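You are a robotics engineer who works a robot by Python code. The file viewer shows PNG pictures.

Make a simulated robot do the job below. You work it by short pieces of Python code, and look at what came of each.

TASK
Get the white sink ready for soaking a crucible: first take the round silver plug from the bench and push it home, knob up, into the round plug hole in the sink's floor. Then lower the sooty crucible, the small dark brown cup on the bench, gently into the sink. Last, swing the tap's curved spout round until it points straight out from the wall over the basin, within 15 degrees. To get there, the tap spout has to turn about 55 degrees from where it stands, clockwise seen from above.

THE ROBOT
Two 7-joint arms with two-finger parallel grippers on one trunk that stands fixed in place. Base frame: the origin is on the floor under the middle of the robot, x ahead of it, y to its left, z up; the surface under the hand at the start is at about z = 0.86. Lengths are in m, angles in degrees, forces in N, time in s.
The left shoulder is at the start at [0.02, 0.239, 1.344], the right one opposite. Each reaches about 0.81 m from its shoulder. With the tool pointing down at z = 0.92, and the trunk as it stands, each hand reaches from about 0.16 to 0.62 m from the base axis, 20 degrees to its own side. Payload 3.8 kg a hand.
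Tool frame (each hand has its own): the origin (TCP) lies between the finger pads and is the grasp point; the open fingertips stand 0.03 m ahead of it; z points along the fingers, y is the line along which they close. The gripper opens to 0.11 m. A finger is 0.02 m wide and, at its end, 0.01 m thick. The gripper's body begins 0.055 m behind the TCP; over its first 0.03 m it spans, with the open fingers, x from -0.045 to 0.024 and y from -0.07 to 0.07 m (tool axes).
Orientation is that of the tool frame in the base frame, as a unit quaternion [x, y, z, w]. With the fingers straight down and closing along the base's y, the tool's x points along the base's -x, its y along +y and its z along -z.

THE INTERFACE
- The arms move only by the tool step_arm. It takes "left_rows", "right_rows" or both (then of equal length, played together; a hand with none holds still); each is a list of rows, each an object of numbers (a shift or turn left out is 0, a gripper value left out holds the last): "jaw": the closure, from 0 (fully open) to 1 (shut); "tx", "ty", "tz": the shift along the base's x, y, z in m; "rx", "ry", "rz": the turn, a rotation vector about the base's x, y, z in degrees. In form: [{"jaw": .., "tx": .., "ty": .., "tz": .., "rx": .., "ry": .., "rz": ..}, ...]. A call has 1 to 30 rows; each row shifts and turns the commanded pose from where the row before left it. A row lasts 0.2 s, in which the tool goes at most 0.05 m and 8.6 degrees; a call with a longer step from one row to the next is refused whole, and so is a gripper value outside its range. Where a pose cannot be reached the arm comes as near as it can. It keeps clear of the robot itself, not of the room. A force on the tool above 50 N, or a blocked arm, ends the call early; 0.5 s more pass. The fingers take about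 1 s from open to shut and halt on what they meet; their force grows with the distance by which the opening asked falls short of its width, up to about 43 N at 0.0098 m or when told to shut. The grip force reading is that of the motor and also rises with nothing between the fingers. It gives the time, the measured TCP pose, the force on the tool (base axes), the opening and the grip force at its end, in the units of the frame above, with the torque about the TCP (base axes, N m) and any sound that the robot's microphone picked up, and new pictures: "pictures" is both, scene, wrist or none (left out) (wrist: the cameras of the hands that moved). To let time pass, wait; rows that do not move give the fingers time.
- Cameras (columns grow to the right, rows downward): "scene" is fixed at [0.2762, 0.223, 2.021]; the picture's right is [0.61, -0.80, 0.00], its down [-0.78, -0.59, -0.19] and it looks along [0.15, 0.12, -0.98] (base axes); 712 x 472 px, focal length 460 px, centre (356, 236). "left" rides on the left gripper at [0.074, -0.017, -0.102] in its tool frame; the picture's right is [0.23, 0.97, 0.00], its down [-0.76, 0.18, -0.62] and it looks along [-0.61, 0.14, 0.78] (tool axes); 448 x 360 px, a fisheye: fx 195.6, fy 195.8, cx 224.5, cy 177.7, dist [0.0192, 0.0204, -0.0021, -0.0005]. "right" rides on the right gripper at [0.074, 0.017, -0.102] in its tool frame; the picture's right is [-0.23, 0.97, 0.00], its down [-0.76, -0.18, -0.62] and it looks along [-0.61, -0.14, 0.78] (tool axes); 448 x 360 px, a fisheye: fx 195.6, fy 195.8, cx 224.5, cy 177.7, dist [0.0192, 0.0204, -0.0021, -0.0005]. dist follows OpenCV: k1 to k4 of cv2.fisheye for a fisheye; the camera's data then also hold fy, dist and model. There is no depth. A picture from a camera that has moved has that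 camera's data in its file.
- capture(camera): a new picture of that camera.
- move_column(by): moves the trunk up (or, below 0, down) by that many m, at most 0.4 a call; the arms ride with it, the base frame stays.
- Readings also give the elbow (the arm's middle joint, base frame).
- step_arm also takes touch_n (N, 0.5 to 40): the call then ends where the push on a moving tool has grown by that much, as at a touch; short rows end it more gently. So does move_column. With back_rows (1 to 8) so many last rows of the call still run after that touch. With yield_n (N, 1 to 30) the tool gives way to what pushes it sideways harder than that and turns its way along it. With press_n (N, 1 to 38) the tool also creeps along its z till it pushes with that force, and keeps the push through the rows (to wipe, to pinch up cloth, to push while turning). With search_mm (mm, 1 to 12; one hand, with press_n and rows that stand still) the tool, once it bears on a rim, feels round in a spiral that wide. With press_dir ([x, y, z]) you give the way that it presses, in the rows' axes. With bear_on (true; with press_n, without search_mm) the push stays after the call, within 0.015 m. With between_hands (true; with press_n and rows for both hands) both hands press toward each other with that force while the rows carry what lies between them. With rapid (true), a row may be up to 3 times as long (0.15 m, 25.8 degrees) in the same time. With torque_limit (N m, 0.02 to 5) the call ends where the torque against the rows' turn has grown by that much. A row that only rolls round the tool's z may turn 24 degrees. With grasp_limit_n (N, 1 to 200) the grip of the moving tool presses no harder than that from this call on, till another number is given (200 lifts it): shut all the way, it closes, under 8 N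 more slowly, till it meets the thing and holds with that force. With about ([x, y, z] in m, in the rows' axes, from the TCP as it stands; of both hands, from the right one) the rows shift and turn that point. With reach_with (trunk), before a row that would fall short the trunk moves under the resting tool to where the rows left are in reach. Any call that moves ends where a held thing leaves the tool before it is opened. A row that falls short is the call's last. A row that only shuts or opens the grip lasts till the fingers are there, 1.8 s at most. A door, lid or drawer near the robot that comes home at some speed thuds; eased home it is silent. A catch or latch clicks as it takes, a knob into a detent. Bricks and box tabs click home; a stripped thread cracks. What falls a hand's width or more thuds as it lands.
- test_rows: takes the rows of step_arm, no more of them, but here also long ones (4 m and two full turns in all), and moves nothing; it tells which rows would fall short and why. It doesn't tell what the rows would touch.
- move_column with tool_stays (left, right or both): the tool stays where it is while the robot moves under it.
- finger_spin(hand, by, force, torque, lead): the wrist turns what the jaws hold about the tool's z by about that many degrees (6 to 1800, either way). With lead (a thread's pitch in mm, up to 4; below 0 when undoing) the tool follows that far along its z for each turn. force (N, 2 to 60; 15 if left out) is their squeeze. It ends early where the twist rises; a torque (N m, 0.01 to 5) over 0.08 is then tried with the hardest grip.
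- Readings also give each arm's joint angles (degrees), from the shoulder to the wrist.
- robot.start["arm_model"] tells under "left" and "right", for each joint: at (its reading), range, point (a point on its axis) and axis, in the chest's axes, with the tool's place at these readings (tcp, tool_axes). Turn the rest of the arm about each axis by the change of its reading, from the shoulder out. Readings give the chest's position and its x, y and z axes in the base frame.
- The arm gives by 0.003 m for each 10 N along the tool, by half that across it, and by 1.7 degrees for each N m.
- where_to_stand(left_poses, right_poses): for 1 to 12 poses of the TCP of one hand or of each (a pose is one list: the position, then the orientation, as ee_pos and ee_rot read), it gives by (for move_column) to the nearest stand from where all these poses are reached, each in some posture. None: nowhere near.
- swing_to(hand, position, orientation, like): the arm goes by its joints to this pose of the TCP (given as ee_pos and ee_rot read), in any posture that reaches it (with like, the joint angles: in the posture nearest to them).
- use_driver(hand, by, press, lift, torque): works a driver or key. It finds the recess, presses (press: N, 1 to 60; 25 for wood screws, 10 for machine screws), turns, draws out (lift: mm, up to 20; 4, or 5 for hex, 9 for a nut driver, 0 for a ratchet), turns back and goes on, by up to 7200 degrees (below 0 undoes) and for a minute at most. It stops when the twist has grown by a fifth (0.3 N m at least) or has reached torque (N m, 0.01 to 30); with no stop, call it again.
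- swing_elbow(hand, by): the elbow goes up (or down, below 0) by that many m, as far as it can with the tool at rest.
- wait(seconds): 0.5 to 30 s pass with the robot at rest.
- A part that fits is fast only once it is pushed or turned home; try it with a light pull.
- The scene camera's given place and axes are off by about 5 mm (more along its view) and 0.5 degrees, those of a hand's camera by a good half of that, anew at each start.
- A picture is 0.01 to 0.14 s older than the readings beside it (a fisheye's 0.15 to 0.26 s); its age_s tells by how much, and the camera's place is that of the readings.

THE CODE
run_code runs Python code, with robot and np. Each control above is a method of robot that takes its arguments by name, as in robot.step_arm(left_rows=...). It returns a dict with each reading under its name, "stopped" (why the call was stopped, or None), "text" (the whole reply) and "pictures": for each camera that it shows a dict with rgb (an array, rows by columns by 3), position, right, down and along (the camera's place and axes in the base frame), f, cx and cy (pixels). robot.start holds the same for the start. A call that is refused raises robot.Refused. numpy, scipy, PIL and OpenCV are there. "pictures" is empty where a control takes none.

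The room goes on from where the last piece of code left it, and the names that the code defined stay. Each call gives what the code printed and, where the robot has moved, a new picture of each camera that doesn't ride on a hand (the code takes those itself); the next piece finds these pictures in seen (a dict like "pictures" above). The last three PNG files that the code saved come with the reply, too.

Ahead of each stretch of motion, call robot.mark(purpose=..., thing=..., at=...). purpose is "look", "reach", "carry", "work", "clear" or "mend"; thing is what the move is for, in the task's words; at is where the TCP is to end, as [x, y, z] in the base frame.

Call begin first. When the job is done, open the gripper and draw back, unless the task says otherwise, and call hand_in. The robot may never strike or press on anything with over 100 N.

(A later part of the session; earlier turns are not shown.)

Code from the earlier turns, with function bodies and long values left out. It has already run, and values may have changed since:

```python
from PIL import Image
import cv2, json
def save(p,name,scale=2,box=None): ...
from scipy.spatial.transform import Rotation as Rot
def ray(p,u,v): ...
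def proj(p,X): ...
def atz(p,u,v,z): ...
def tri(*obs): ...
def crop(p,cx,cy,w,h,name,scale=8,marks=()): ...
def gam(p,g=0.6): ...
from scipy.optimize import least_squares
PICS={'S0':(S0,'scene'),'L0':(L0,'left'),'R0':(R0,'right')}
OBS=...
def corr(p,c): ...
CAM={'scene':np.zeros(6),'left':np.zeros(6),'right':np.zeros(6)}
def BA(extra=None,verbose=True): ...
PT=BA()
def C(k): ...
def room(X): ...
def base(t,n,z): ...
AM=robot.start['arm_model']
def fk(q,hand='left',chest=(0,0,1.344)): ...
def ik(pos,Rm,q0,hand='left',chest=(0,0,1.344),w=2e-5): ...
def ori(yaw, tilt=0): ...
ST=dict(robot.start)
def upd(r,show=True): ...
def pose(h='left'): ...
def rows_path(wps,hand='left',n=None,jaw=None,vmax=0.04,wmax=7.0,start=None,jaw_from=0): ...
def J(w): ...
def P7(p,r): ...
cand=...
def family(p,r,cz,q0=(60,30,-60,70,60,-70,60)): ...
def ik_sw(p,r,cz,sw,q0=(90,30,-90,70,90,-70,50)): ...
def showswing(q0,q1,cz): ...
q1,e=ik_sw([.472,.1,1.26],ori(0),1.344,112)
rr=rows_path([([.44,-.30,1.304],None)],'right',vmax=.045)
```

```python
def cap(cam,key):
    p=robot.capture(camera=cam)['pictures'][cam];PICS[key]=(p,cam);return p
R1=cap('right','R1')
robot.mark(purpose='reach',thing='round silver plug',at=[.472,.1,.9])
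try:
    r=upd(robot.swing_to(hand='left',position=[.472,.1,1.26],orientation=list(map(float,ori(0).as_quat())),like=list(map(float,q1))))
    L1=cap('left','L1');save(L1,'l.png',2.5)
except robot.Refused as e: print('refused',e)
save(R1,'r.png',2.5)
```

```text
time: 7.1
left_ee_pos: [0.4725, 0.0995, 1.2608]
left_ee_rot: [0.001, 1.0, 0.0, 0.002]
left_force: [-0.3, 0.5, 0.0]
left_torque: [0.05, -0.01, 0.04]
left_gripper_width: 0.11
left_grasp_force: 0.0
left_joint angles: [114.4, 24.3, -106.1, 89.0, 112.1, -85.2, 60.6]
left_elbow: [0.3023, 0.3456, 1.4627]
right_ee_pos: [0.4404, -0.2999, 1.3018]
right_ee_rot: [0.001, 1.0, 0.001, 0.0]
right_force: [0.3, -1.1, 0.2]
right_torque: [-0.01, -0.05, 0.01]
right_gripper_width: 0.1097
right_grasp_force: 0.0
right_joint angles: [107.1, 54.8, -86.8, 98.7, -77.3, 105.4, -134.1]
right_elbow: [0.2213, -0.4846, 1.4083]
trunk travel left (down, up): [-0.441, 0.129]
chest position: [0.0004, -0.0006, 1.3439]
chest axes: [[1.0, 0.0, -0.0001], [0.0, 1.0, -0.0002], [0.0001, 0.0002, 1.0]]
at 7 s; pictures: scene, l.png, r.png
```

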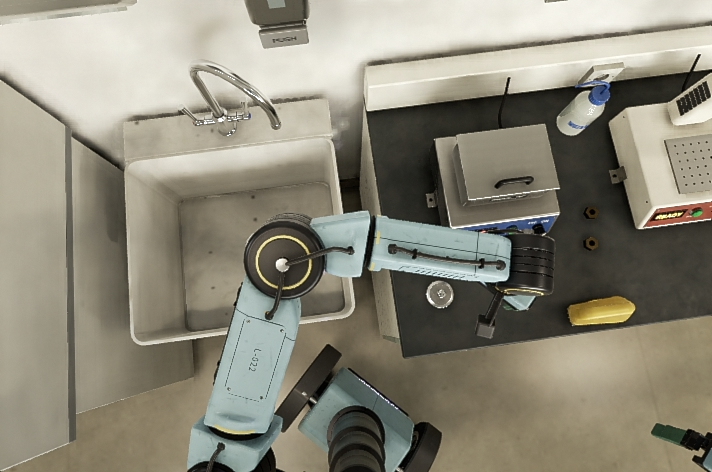

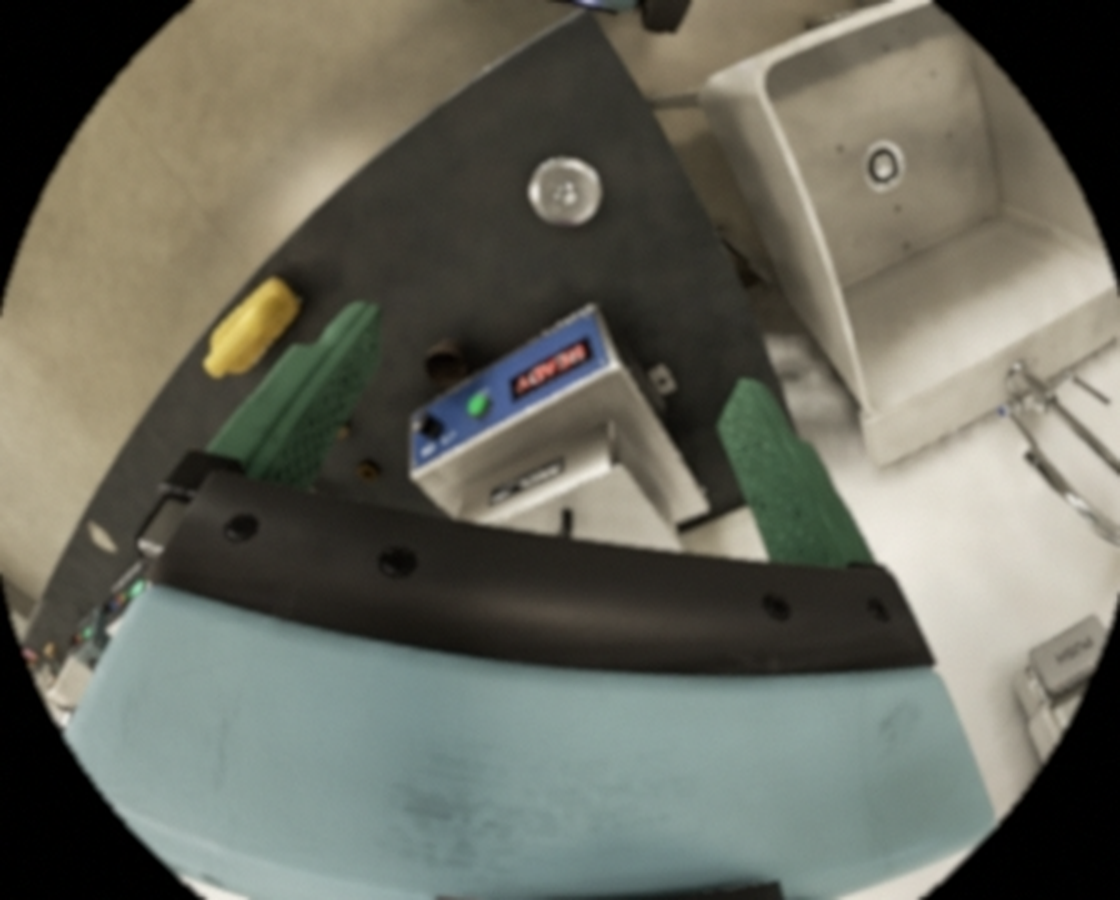

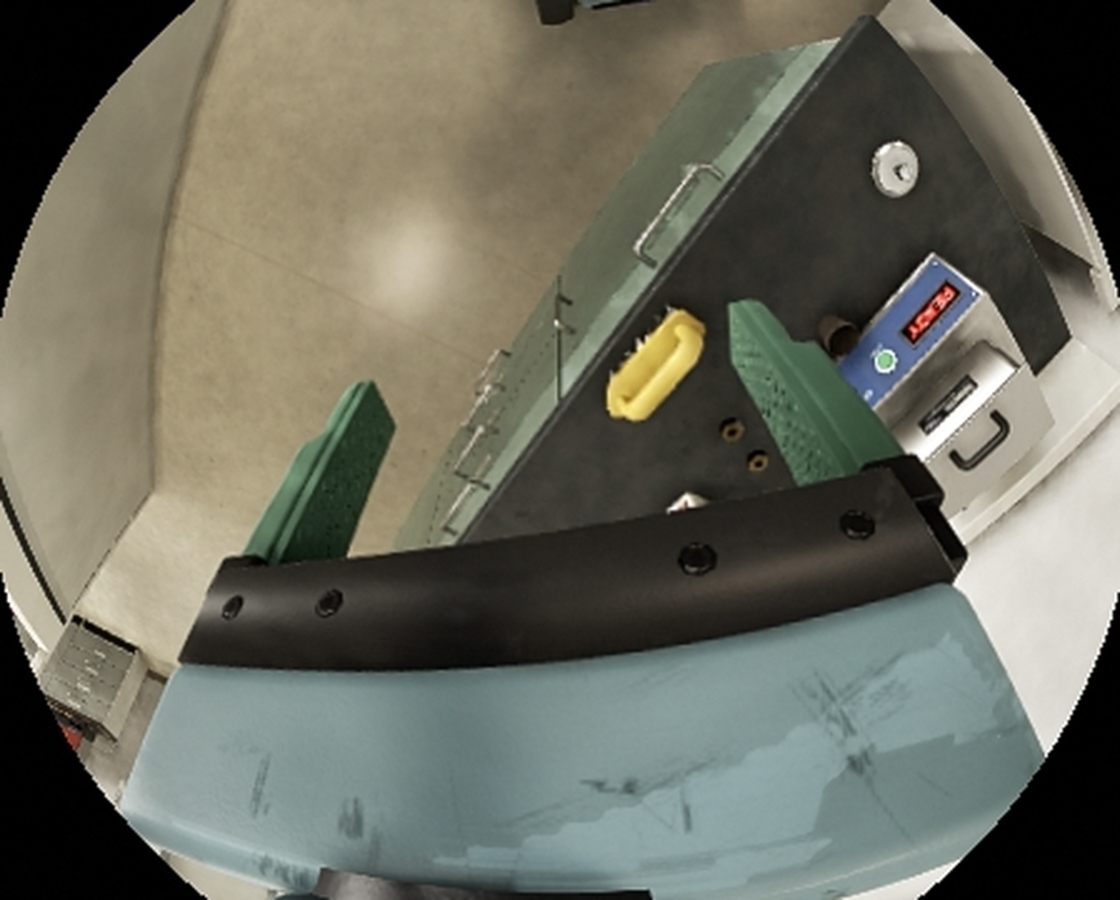

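```python
PICS['S1']=(seen['scene'],'scene')
r=upd(robot.move_column(by=-0.26))
L2=cap('left','L2');R2=cap('right','R2')
save(L2,'l.png',2.5);save(R2,'r.png',2.5)
def tiles(items,name,size=50,scale=8,cols=3,g=0.7):
    ims=[]
    for k,X in items:
        p=C(k);X=PT[X] if isinstance(X,str) else X;uv=proj(p,X)
        a=crop(gam(p,g),uv[0],uv[1],size,size,None,scale,marks=[uv]);cv2.putText(a,'%s %.1f %.1f'%(k,*uv),(40,size*scale-8),0,.5,(255,255,0),1);ims.append(a)
    while len(ims)%cols: ims.append(ims[0]*0)
    Image.fromarray(np.vstack([np.hstack(ims[i:i+cols]) for i in range(0,len(ims),cols)])).save(name)
tiles([('L1','plug'),('R1','plug'),('R2','plug'),('L1','cruc'),('R1','cruc'),('R2','cruc'),('L2','plug'),('L1','hole'),('L1','tip')],'a.png',70,7)
```

```text
time: 10.7
left_ee_pos: [0.4722, 0.0988, 1.0013]
left_ee_rot: [0.001, 1.0, 0.0, 0.003]
left_force: [-1.0, -0.3, 0.4]
left_torque: [-0.01, -0.02, 0.02]
left_gripper_width: 0.11
left_grasp_force: 0.1
left_joint angles: [114.1, 24.4, -105.4, 89.0, 111.7, -85.6, 60.8]
left_elbow: [0.3, 0.345, 1.2024]
right_ee_pos: [0.4388, -0.3011, 1.0436]
right_ee_rot: [0.001, 1.0, 0.001, 0.0]
right_force: [0.2, -0.8, -0.4]
right_torque: [-0.01, -0.02, -0.04]
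right_gripper_width: 0.1097
right_grasp_force: 0.0
right_joint angles: [107.0, 54.8, -86.6, 98.7, -77.3, 105.4, -134.1]
right_elbow: [0.2207, -0.4855, 1.1508]
trunk travel left (down, up): [-0.181, 0.389]
chest position: [0.0006, 0.0011, 1.0851]
chest axes: [[1.0, 0.0, 0.0001], [0.0, 1.0, 0.0], [-0.0001, 0.0, 1.0]]
at 11 s; pictures: scene, l.png, r.png, a.png
```

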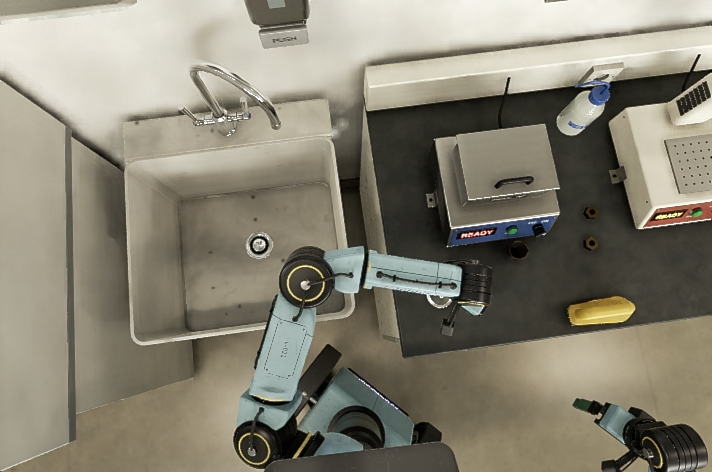

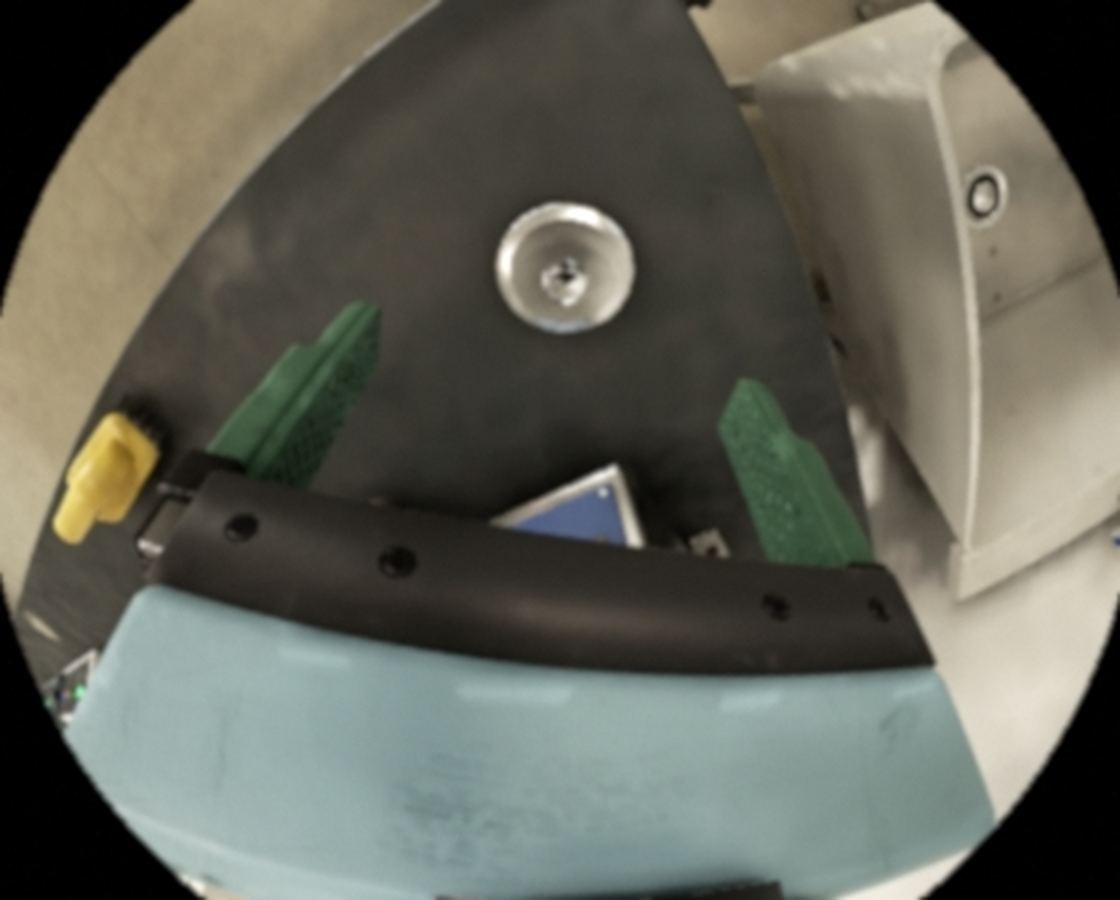

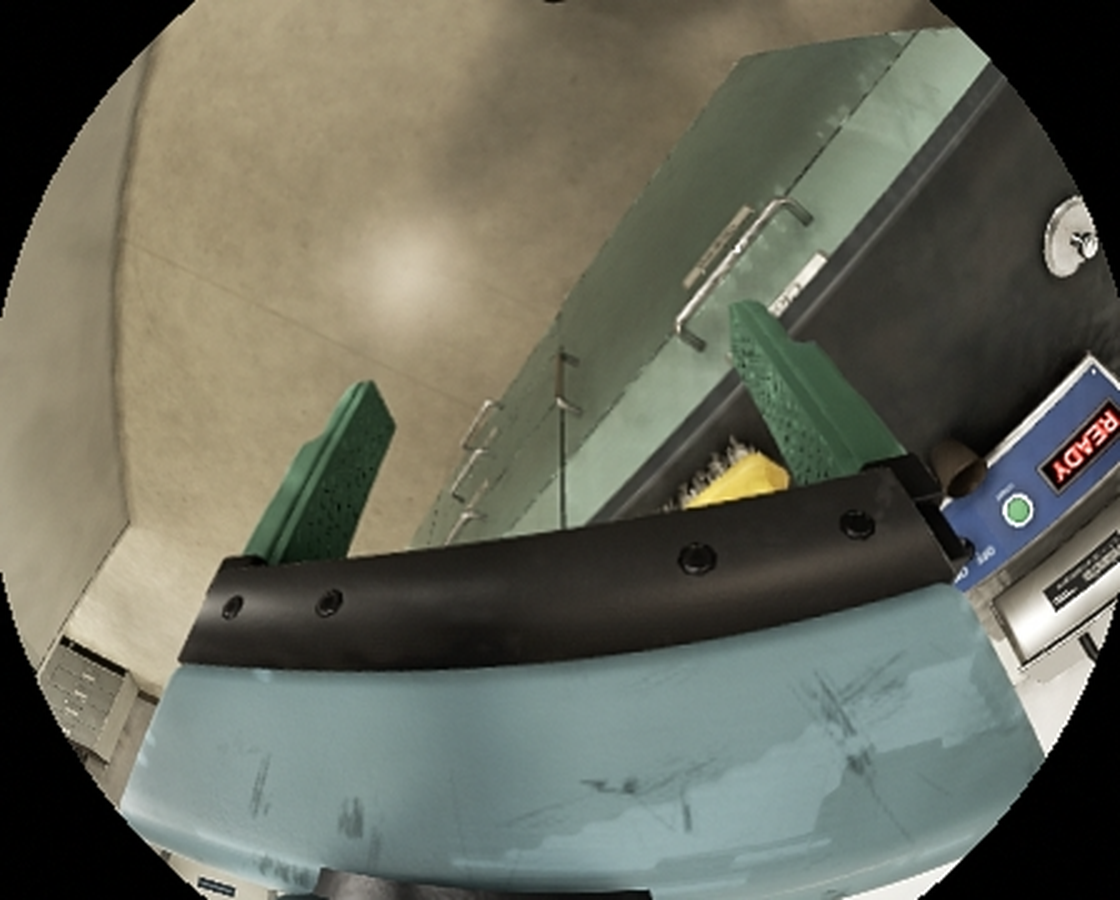

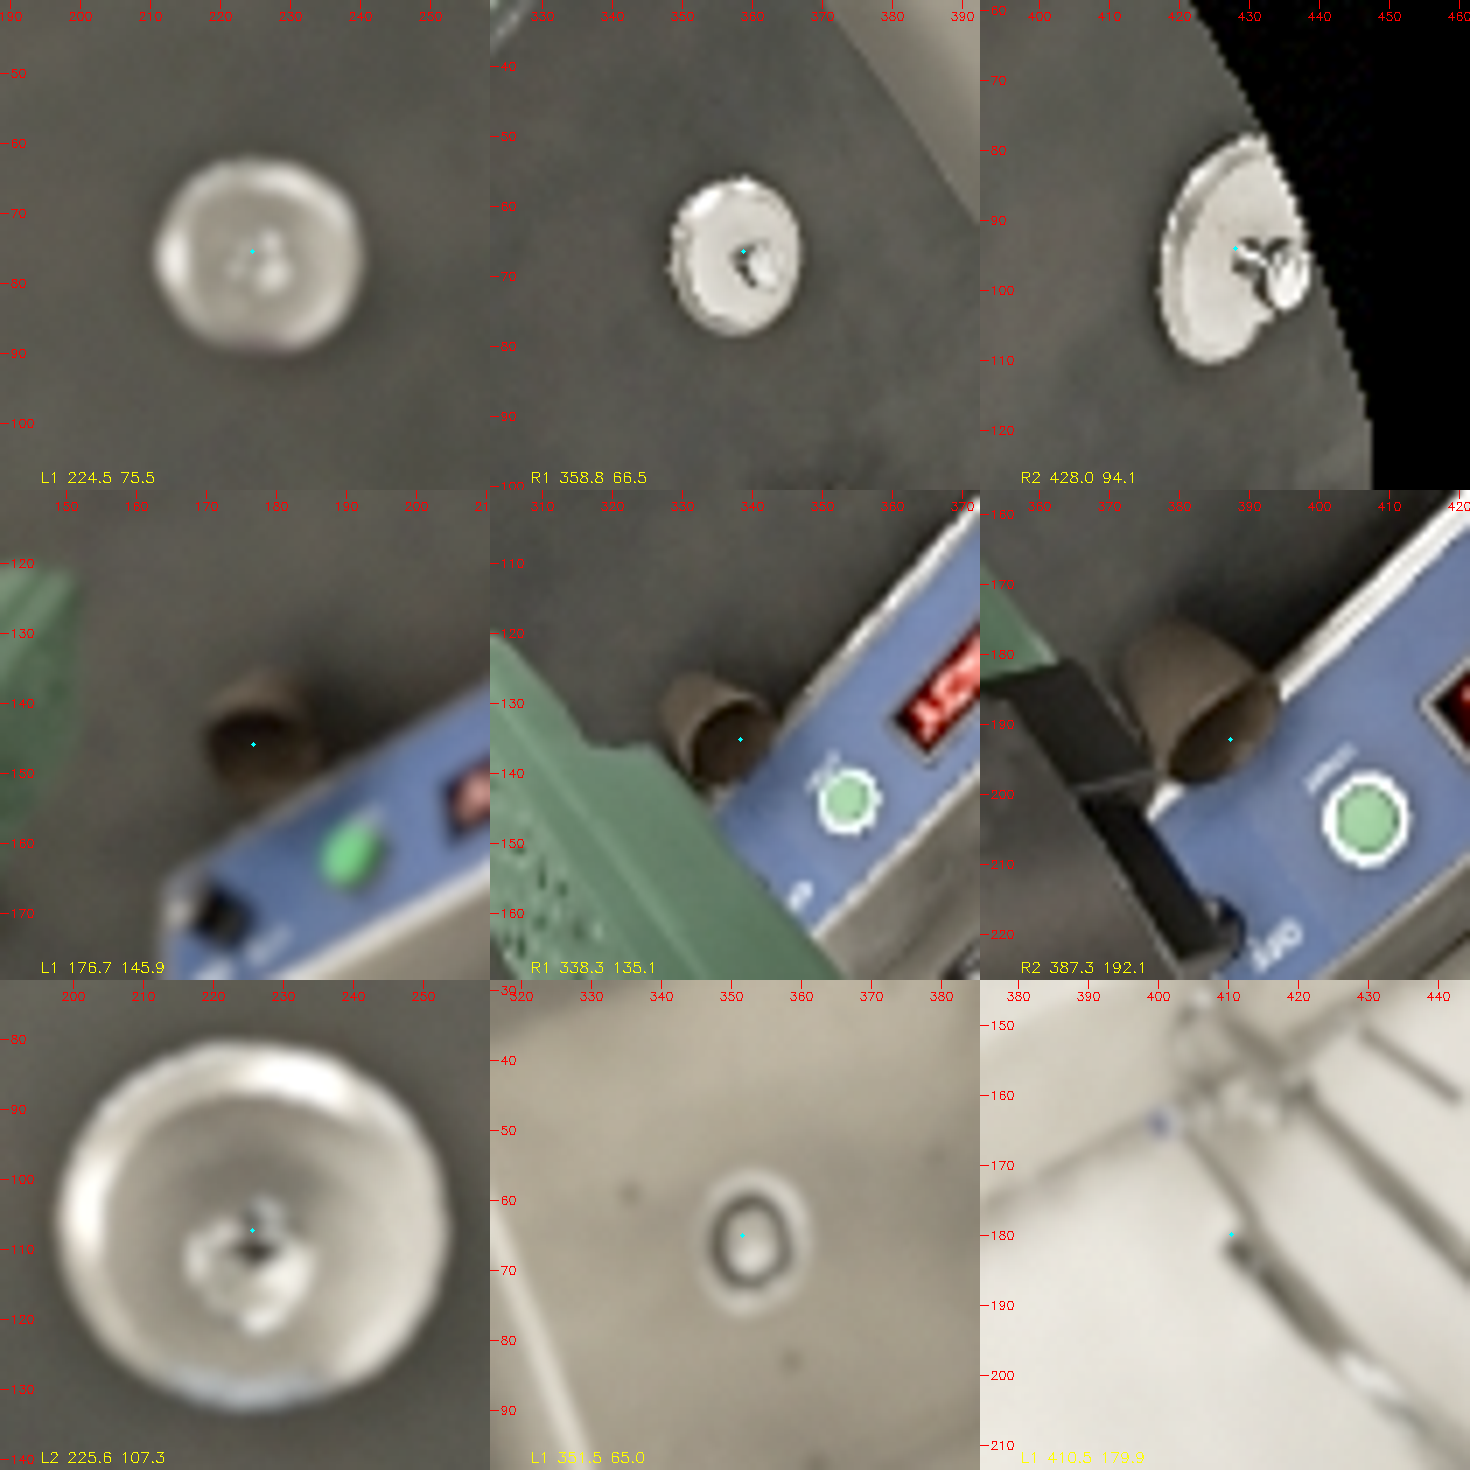

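```python
PICS['S2']=(seen['scene'],'scene')
tiles([('L1','bcorner'),('L1','bathFL_low'),('L1','screw'),('L1','nut2'),('L1','deckBR'),('L1','sp7'),('L1','sp4'),('L1','bathFR_top'),
('R1','bcorner'),('R1','bathFL_low'),('R1','nut1'),('R2','bathFL_low'),('L2','bathFL_low'),('L2','hole'),('L2','sp2'),('L2','deckBR')],'a.png',40,9,4)
tiles([('S2','hole')],'b.png',40,20,1,1)
tiles([('R2','knob')],'c.png',40,20,1,1)
```

```text
at 11 s; pictures: a.png, b.png, c.png
```

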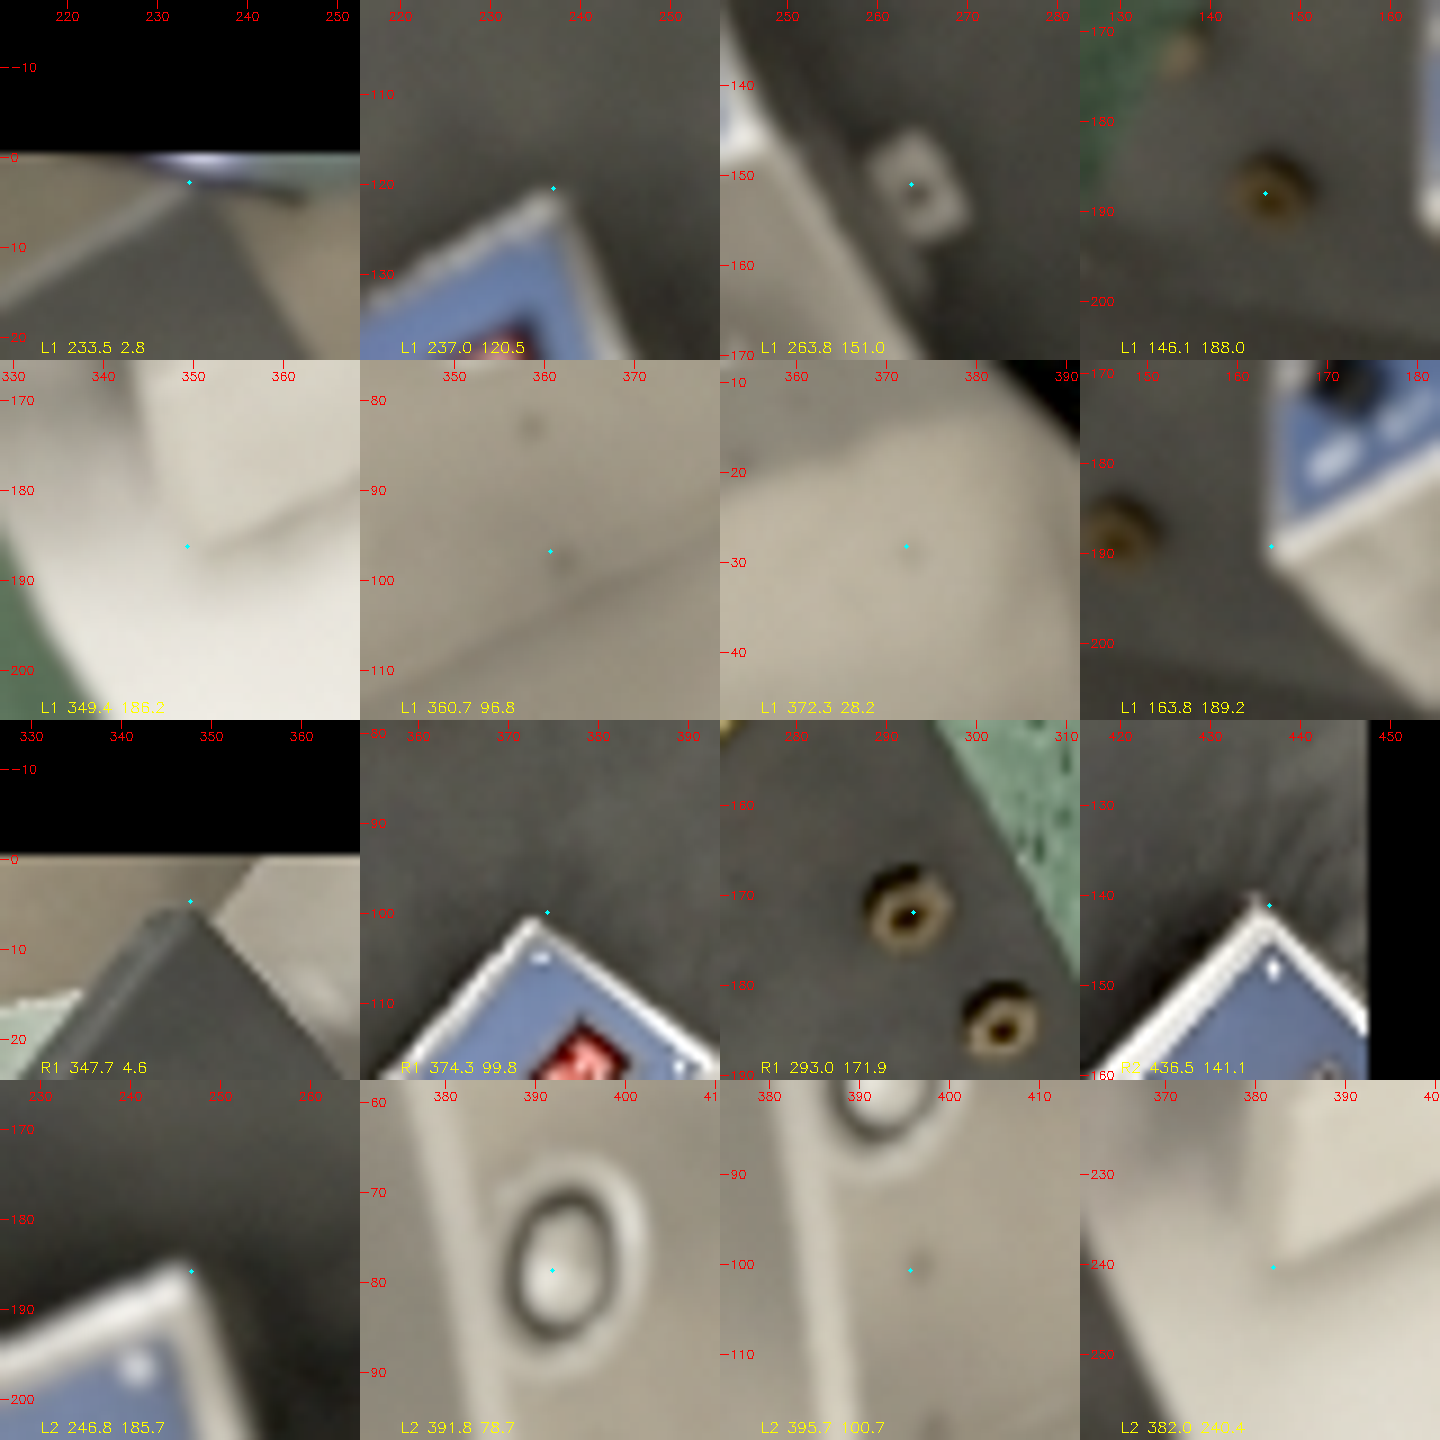

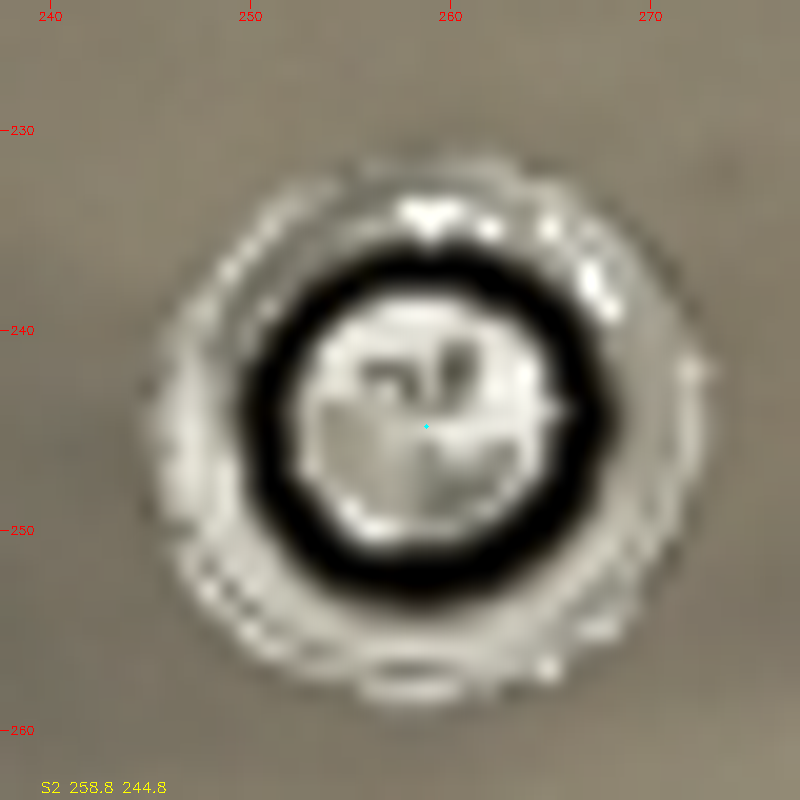

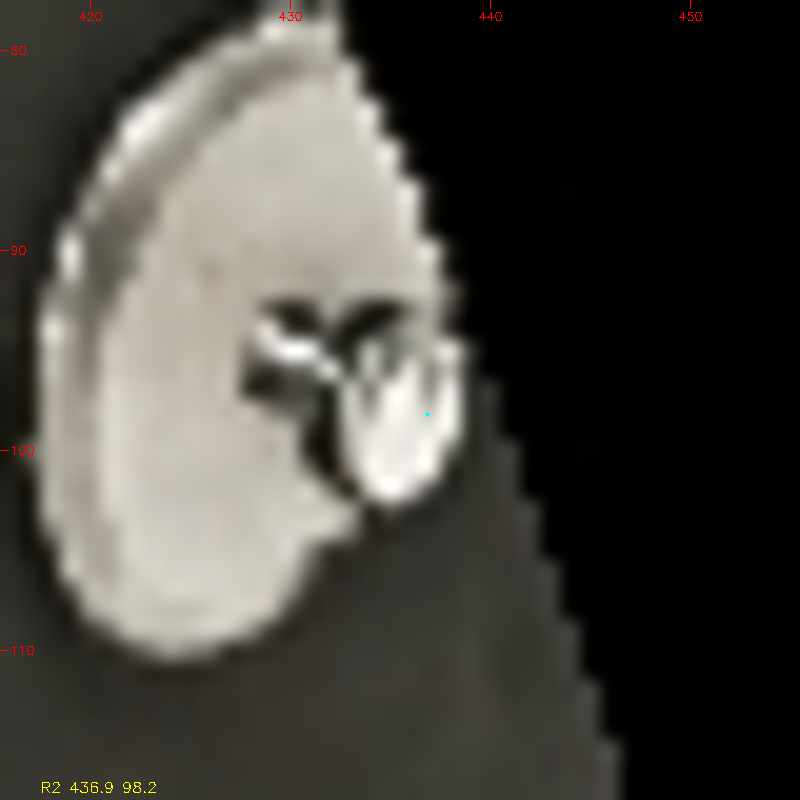

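```python
def add(k,**d):
    for n,uv in d.items(): OBS.setdefault(n,{})[k]=uv
add('L1',plug=(225.5,76),knob=(225.5,77.2),hole=(352.6,65.9),sp1=(335.6,59.2),sp2=(358.5,83),sp7=(362,97.8),sp4=(373,29),bcorner=(234.3,3.2),bathFL_low=(237.2,120.8),screw=(264.5,152),nut2=(146.8,189),bathFR_top=(164.3,190),cruc=(177.8,146.8),green=(190.5,161.3),blue=(400.2,164.1),tip=(411.7,180.5),leverL=(443.5,160.5))
add('R1',plug=(357.9,67.1),knob=(361.2,68.2),bcorner=(347,4.8),bathFL_low=(372.8,100.3),nut1=(292.3,172.6),nut2=(303,185),green=(353.7,143.6),cruc=(337.4,135.6))
add('R2',plug=(427.8,94.3),knob=(434.6,97.6),bathFL_low=(435.3,140.7),green=(406.7,203.5),cruc=(386.3,191.2))
add('L2',plug=(225.8,106.7),knob=(225.2,113),bathFL_low=(246,185),hole=(392.8,78),sp2=(396.7,100.2))
add('L0',knob=(87.5,103))
OBS.pop('deckBR')
PC={}
def BA(verbose=True,extra=None):
    names=list(OBS);keys=[k for k in PICS if PICS[k][1]!='scene' and any(k in o for o in OBS.values())]
    X0=np.array([tri(*[(PICS[k][0],*uv) for k,uv in OBS[n].items()])[0] for n in names])
    cams=['scene','left','right'];m=18+6*len(keys)
    sig=np.r_[[.004,.004,.007],np.radians([.4]*3),[.002]*3,np.radians([.3]*3),[.002]*3,np.radians([.3]*3),np.tile(np.r_[[.0006]*3,np.radians([.15]*3)],len(keys))]
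    def res(x):
        Cc={c:x[6*i:6*i+6] for i,c in enumerate(cams)};pc={k:x[18+6*i:24+6*i] for i,k in enumerate(keys)};X=x[m:].reshape(-1,3)
        P={k:corr(PICS[k][0],Cc[PICS[k][1]]+pc.get(k,0)) for k in keys+[k for k in PICS if PICS[k][1]=='scene']}
        r=[x[:m]/sig]
        for n,Xi in zip(names,X):
            for k,uv in OBS[n].items(): r.append((proj(P[k],Xi)-uv)/0.4)
        if extra: r.append(np.atleast_1d(extra(dict(zip(names,X)),P)))
        return np.concatenate(r)
    s=least_squares(res,np.r_[np.zeros(m),X0.ravel()],loss='soft_l1',x_scale=0.01,max_nfev=25)
    for i,c in enumerate(cams): CAM[c]=s.x[6*i:6*i+6]; print(c,CAM[c][:3],np.degrees(CAM[c][3:]))
    for i,k in enumerate(keys): PC[k]=s.x[18+6*i:24+6*i]
    out=dict(zip(names,s.x[m:].reshape(-1,3)))
    for n in names:
        if verbose is True or n in verbose: print(n,out[n],room(out[n])[:2],{k:round(float(np.linalg.norm(proj(C(k),out[n])-uv)),1) for k,uv in OBS[n].items()})
    return out
def C(k): return corr(PICS[k][0],CAM[PICS[k][1]]+PC.get(k,0))
PT.update(BA())
print('disc dia',np.linalg.norm(atz(C('L2'),198,106,PT['plug'][2])-atz(C('L2'),253.5,107,PT['plug'][2])))
print('knob dia',np.linalg.norm(atz(C('L2'),215.8,113,PT['knob'][2])-atz(C('L2'),234.5,113,PT['knob'][2])))
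for z in (.855,.86,.865,.87,.875,.88,.885,.89): print(z,proj(C('R2'),[*PT['plug'][:2],z]))
```

```text
scene [-0.0013 -0.0016 -0.0069] [-0.0257  0.406  -0.1268]
left [-0.0002 -0.0002 -0.0003] [ 0.175  -0.3225  0.198 ]
right [-0.0001 -0.0002  0.0006] [-0.1782  0.2787  0.071 ]
plug [0.4727 0.0999 0.8649] [0.2637 0.4049] {'S0': 0.2, 'L0': 0.1, 'R0': 0.2, 'L1': 0.1, 'R1': 0.2, 'R2': 0.3, 'L2': 0.4}
knob [0.4737 0.1    0.8826] [0.2642 0.4057] {'S0': 0.3, 'R0': 0.4, 'L1': 0.4, 'R1': 0.3, 'R2': 0.3, 'L2': 0.7, 'L0': 1.2}
hole [0.2977 0.6257 0.55  ] [-0.2319  0.653 ] {'S0': 0.2, 'L0': 0.1, 'R0': 0.0, 'L1': 0.2, 'L2': 0.2}
sp1 [0.3059 0.5319 0.5513] [-0.1598  0.5924] {'S0': 0.2, 'L0': 0.3, 'R0': 0.2, 'L1': 0.3}
sp2 [0.3559 0.6898 0.5514] [-0.2362  0.7394] {'S0': 0.1, 'L0': 0.1, 'R0': 0.1, 'L1': 0.2, 'L2': 0.1}
sp3 [0.387  0.4426 0.5583] [-0.0393  0.5866] {'S0': 0.1, 'L0': 0.1}
sp4 [0.1025 0.6524 0.5571] [-0.3888  0.5338] {'S0': 0.1, 'L0': 0.1, 'L1': 0.1}
sp5 [0.1851 0.7293 0.5705] [-0.3848  0.6466] {'S0': 0.0, 'L0': 0.0}
sp6 [0.1093 0.5488 0.5571] [-0.3108  0.4654] {'S0': 0.1, 'L0': 0.1}
sp7 [0.411  0.7457 0.5509] [-0.2367  0.8179] {'L0': 0.0, 'R0': 0.1, 'L1': 0.1}
sp8 [0.4576 0.8417 0.8639] [-0.2716  0.9187] {'S0': 0.1, 'L0': 0.1}
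bcorner [0.292  0.0796 0.8508] [0.1502 0.2627] {'S0': 0.3, 'L0': 0.9, 'R0': 0.1, 'L1': 0.0, 'R1': 0.3}
nut1 [ 0.815  -0.1346  0.8715] [0.6715 0.4811] {'S0': 0.2, 'R0': 0.2, 'L0': 0.6, 'R1': 0.2}
nut2 [ 0.8862 -0.0915  0.872 ] [0.6913 0.5619] {'S0': 0.1, 'R0': 0.1, 'L1': 0.2, 'R1': 0.1}
screw [0.6589 0.2615 0.8658] [0.281  0.6508] {'S0': 0.0, 'R0': 0.1, 'L1': 0.1}
green [0.6909 0.0556 0.9392] [0.4492 0.5278] {'S0': 0.2, 'R0': 0.2, 'L0': 0.5, 'L1': 0.1, 'R1': 0.1, 'R2': 0.1}
bathFL_low [0.5784 0.1559 0.8801] [0.2988 0.5192] {'S0': 0.3, 'R0': 0.3, 'L0': 0.5, 'L1': 0.4, 'R1': 0.1, 'R2': 0.0, 'L2': 0.1}
bathFR_top [ 0.7868 -0.0061  0.9629] [0.5607 0.5521] {'S0': 0.0, 'R0': 0.1, 'L1': 0.1}
deckFR [0.6445 0.5758 0.8522] [0.0486 0.8629] {'S0': 0.3, 'R0': 0.1, 'L0': 0.3}
deckBL [0.3302 1.0499 0.8607] [-0.5089  0.9758] {'S0': 0.4, 'L0': 0.6}
cruc [0.6752 0.012  0.903 ] [0.469 0.486] {'S0': 0.2, 'R0': 0.2, 'L0': 0.3, 'L1': 0.4, 'R1': 0.2, 'R2': 0.4}
tip [0.5222 0.6288 1.0672] [-0.0754  0.8138] {'S0': 0.1, 'L0': 0.2, 'L1': 0.2}
tapcollar [0.4921 0.8232 0.9324] [-0.2341  0.93  ] {'S0': 0.3, 'L0': 0.4}
leverL [0.4389 0.8732 0.9917] [-0.3071  0.9278] {'S0': 0.4, 'L0': 0.3, 'L1': 1.1}
blue [0.5414 0.7668 0.911 ] [-0.1594  0.9251] {'S0': 0.3, 'R0': 0.3, 'L1': 0.1}
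splash [0.7572 0.5447 0.8628] [0.1503 0.9206] {'S0': 0.4, 'R0': 0.4, 'L0': 0.4}
disc dia 0.06988733065665233
knob dia 0.022038097790142153
0.855 [424.2536  92.3039]
0.86 [426.0421  93.1427]
0.865 [427.8528  94.0005]
0.87 [429.686   94.8779]
0.875 [431.5417  95.7752]
0.88 [433.4202  96.693 ]
0.885 [435.3215  97.6317]
0.89 [437.2458  98.5918]
at 11 s; pictures: none, as the robot has not moved
```

```python
robot.mark(purpose='reach',thing='round silver plug',at=[.473,.1,.9005])
rows=rows_path([([.473,.1,.9005],ori(0))],jaw=J(.045),vmax=.018)
r=upd(robot.step_arm(left_rows=rows))
L3=cap('left','L3');R3=cap('right','R3')
save(L3,'l.png',2.5)
tiles([('R3','knob')],'c.png',60,14,1,.8)
```

```text
time: 12.7
left_ee_pos: [0.4721, 0.1021, 0.8993]
left_ee_rot: [0.001, 1.0, -0.002, -0.002]
left_force: [-0.3, -0.5, -0.2]
left_torque: [0.0, 0.02, 0.0]
left_gripper_width: 0.0444
left_grasp_force: 0.0
left_joint angles: [105.3, 24.8, -110.5, 92.2, 104.1, -75.8, 63.0]
left_elbow: [0.3159, 0.3473, 1.1538]
right_ee_pos: [0.4391, -0.301, 1.0434]
right_ee_rot: [0.001, 1.0, 0.001, 0.0]
right_force: [-0.3, 0.0, 0.3]
right_torque: [0.0, 0.02, 0.0]
right_gripper_width: 0.1097
right_grasp_force: 0.1
right_joint angles: [107.0, 54.8, -86.6, 98.7, -77.4, 105.4, -134.1]
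right_elbow: [0.2226, -0.4865, 1.1488]
left joints allow a turn about the tool's z of: [230.0, -120.0]
trunk travel left (down, up): [-0.181, 0.389]
chest position: [0.0007, 0.0011, 1.0847]
chest axes: [[1.0, 0.0, 0.0], [0.0, 1.0, 0.0], [0.0, 0.0, 1.0]]
at 13 s; pictures: scene, l.png, c.png
```

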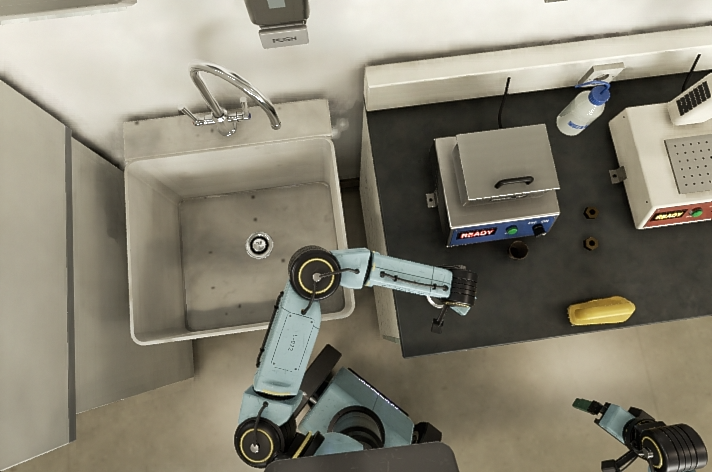

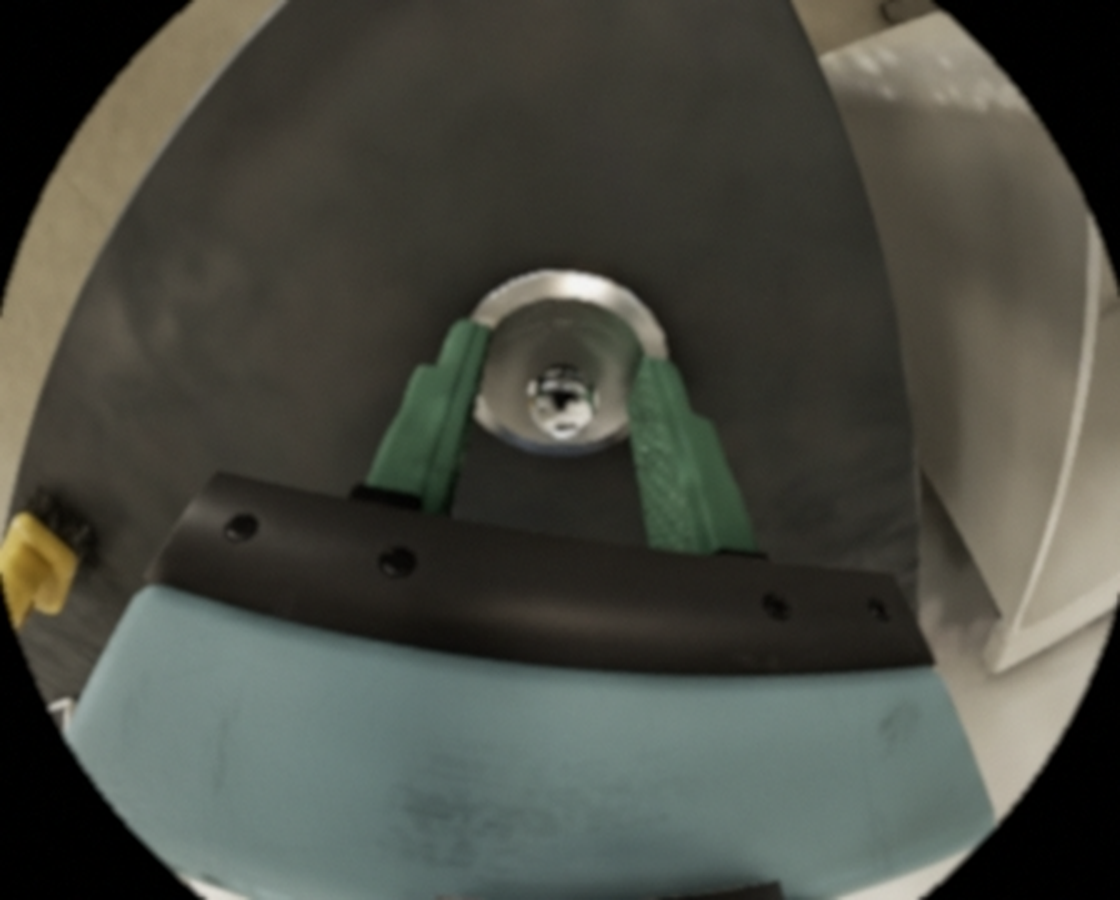

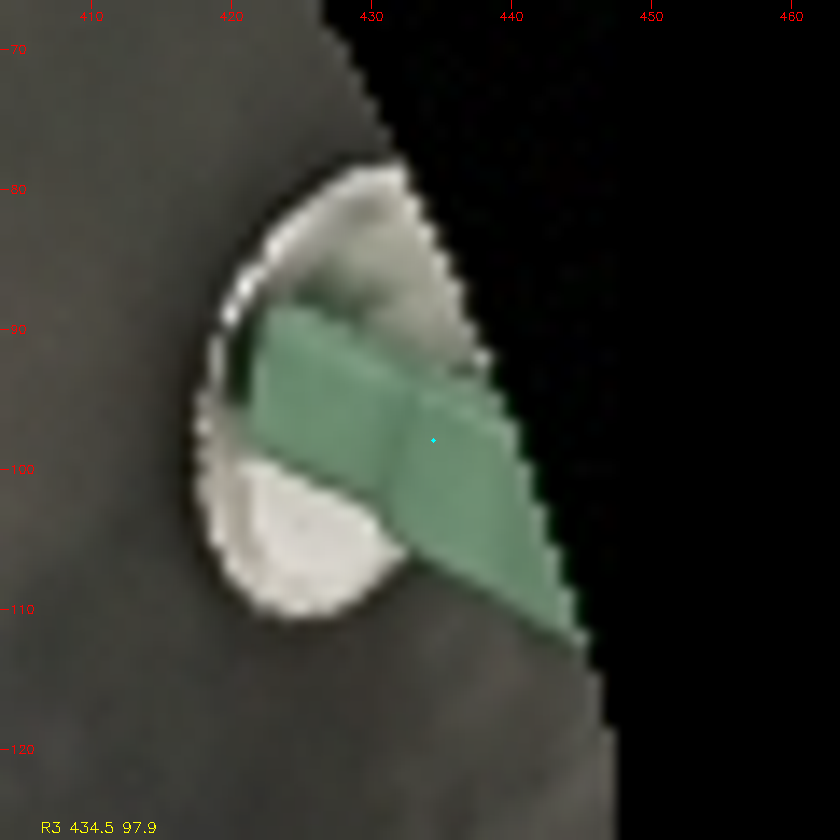

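```python
print(atz(C('L3'),224.8,160.5,.883),atz(C('L3'),225.5,107,.8635),atz(C('L3'),225,182,.865))
p,R=pose();print(proj(C('L3'),p+R.apply([0,0,.0165])))
r=upd(robot.step_arm(left_rows=[dict(tx=.0008,ty=-.0012,jaw=1),dict(jaw=1),dict(),dict(),dict()]))
L4=cap('left','L4');crop(L4,225,150,140,120,'l.png',7)
path=[([.468,.11,.97],None),([.40,.33,.99],None),([.33,.53,.94],None),([.2977,.6257,.80],None),([.2977,.6257,.67],ori(0))]
rows=rows_path(path,vmax=.04);print(len(rows))
print(robot.test_rows(left_rows=rows)['text'])
```

```text
[0.474  0.1021 0.883 ] [0.441  0.0951 0.8635] [0.5079 0.1099 0.865 ]
[225.2768 158.0832]
time: 13.8
left_ee_pos: [0.4723, 0.1006, 0.899]
left_ee_rot: [0.001, 1.0, 0.0, -0.004]
left_force: [0.1, -0.2, 1.1]
left_mean force: [-0.28, -0.12, 0.49]
left_torque: [0.04, 0.04, 0.01]
left_gripper_width: 0.0189
left_grasp_force: 43.5
left_joint angles: [105.2, 24.3, -110.4, 91.6, 104.2, -76.2, 62.9]
left_elbow: [0.3151, 0.3455, 1.1517]
right_ee_pos: [0.439, -0.301, 1.0432]
right_ee_rot: [0.001, 1.0, 0.001, 0.0]
right_force: [0.2, 1.2, 0.0]
right_mean force: [0.13, -0.1, -0.18]
right_torque: [-0.01, 0.01, -0.01]
right_gripper_width: 0.1097
right_grasp_force: 0.0
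right_joint angles: [107.0, 54.8, -86.6, 98.7, -77.4, 105.4, -134.1]
right_elbow: [0.2226, -0.4865, 1.1488]
left joints allow a turn about the tool's z of: [230.0, -120.0]
trunk travel left (down, up): [-0.181, 0.389]
chest position: [0.0006, 0.0011, 1.0847]
chest axes: [[1.0, 0.0, 0.0001], [0.0, 1.0, 0.0], [-0.0001, 0.0, 1.0]]
23
every row is in reach
at 14 s; pictures: scene, l.png
```

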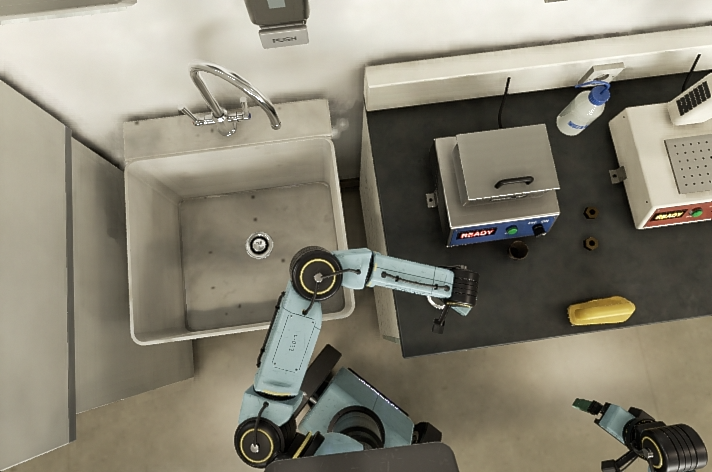

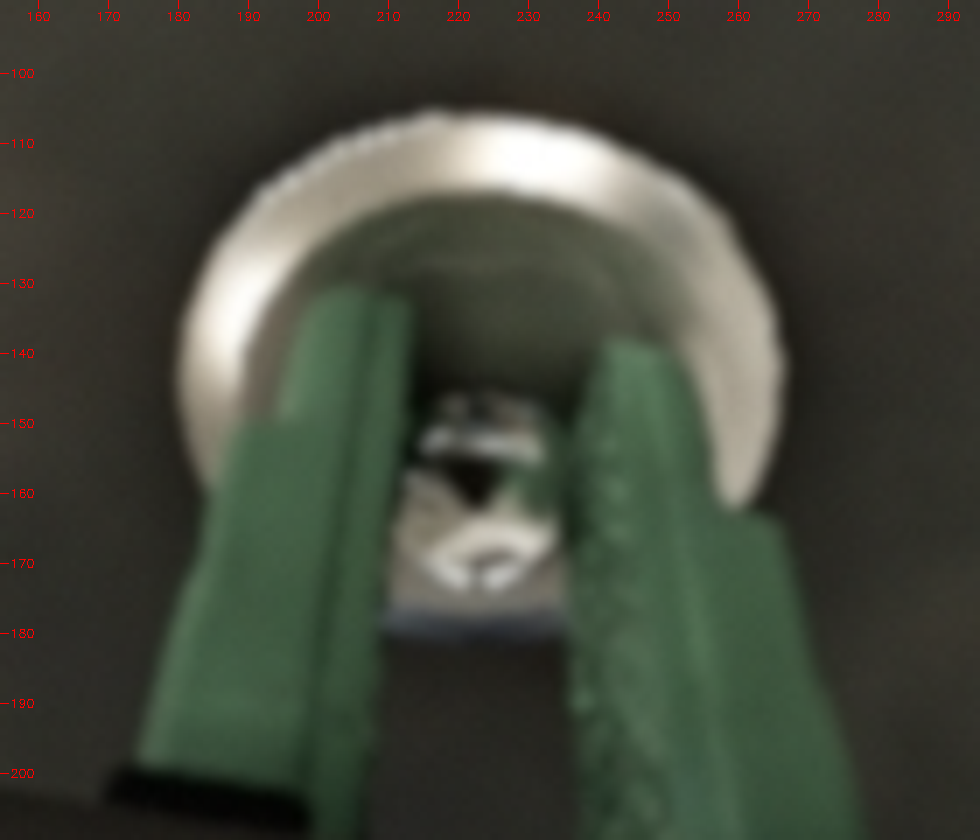

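```python
def simrows(rows,every=2,q=None,start=None):
    p,R=start if start else pose();q=np.array(ST['left_joint angles'] if q is None else q,float);ch=np.array(ST['chest position'])
    for i,w in enumerate(rows):
        p=p+[w.get(k,0) for k in('tx','ty','tz')];R=Rot.from_rotvec([w.get(k,0) for k in('rx','ry','rz')],degrees=True)*R
        q,e=ik(p,R.as_matrix(),q,chest=ch)
        if i%every==0 or i==len(rows)-1: print(i,room(p).round(3),q.round(0),round(e,4),'elbow',room(fk(q,chest=ch)[2][3]).round(3))
    return q,(p,R)
path=[([.468,.11,.96],None),([.40,.33,.975],None),([.34,.50,.91],None),([.2977,.6257,.76],None),([.2977,.6257,.585],ori(0))]
simrows(rows_path(path));
```

```text
0 [0.262 0.405 0.915] [ 107.   25. -110.   92.  105.  -78.   63.] 0.0 elbow [-0.023  0.47   1.162]
2 [0.248 0.411 0.962] [ 111.   27. -107.   93.  109.  -82.   62.] 0.0 elbow [-0.043  0.471  1.185]
4 [0.191 0.441 0.97 ] [ 114.   38. -108.  101.  108.  -84.   59.] 0.0 elbow [-0.103  0.487  1.185]
6 [0.107 0.486 0.974] [ 117.   54. -110.  109.  106.  -87.   52.] 0.0 elbow [-0.19   0.494  1.172]
8 [0.032 0.525 0.974] [ 120.   67. -112.  112.  103.  -92.   42.] 0.0 elbow [-0.262  0.483  1.149]
10 [-0.038  0.558  0.953] [ 120.   79. -113.  112.   98.  -94.   31.] 0.0 elbow [-0.318  0.462  1.118]
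12 [-0.102  0.589  0.917] [ 119.   89. -115.  109.   92.  -94.   20.] 0.0 elbow [-0.357  0.437  1.09 ]
14 [-0.161  0.618  0.873] [ 116.   95. -118.  102.   88.  -89.    8.] 0.0 elbow [-0.38   0.416  1.072]
16 [-0.215  0.645  0.811] [ 112.   96. -124.   92.   87.  -78.   -3.] 0.0 elbow [-0.387  0.41   1.065]
18 [-0.232  0.653  0.744] [ 105.   91. -133.   84.   92.  -63.   -7.] 0.0 elbow [-0.37   0.426  1.069]
20 [-0.232  0.653  0.669] [  91.   81. -138.   76.  105.  -45.  -11.] 0.0 elbow [-0.327  0.458  1.064]
22 [-0.232  0.653  0.599] [  72.   70. -134.   63.  122.  -35.  -21.] 0.0 elbow [-0.282  0.476  1.025]
23 [-0.232  0.653  0.585] [  68.   68. -132.   60.  125.  -34.  -24.] 0.0 elbow [-0.274  0.477  1.013]
at 14 s; pictures: none, as the robot has not moved
```

```python
robot.mark(purpose='carry',thing='round silver plug',at=[.2977,.6257,.585])
path=[([.468,.11,.96],None),([.40,.33,.975],None),([.34,.50,.91],None),([.30,.62,.78],None),([.2977,.6257,.70],ori(0))]
rows=rows_path(path)
r=upd(robot.step_arm(left_rows=rows))
print(room(np.array(ST['left_elbow'])))
L5=cap('left','L5');save(L5,'l.png',2.5);crop(L5,225,125,140,130,'a.png',8,marks=[proj(C('L5'),PT['hole'])])
```

```text
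time: 18.5
left_ee_pos: [0.2978, 0.6255, 0.698]
left_ee_rot: [-0.003, 1.0, 0.001, -0.001]
left_force: [-0.4, 0.2, -0.4]
left_torque: [-0.02, -0.05, 0.01]
left_gripper_width: 0.0189
left_grasp_force: 43.1
left_joint angles: [90.6, 85.7, -128.7, 79.5, 98.0, -52.8, -8.5]
left_elbow: [0.0677, 0.5568, 1.067]
right_ee_pos: [0.439, -0.301, 1.0433]
right_ee_rot: [0.001, 1.0, 0.001, 0.0]
right_force: [-0.8, -0.1, 0.4]
right_torque: [0.01, -0.03, -0.03]
right_gripper_width: 0.1097
right_grasp_force: 0.1
right_joint angles: [107.1, 54.8, -86.6, 98.6, -77.3, 105.5, -134.1]
right_elbow: [0.2226, -0.4865, 1.1488]
left joints allow a turn about the tool's z of: [160.0, -180.0]
trunk travel left (down, up): [-0.181, 0.389]
chest position: [-0.0002, 0.0005, 1.0827]
chest axes: [[1.0, 0.0, 0.0001], [0.0, 1.0, 0.0], [-0.0001, 0.0, 1.0]]
[-0.3458  0.4416  1.067 ]
at 18 s; pictures: scene, l.png, a.png
```

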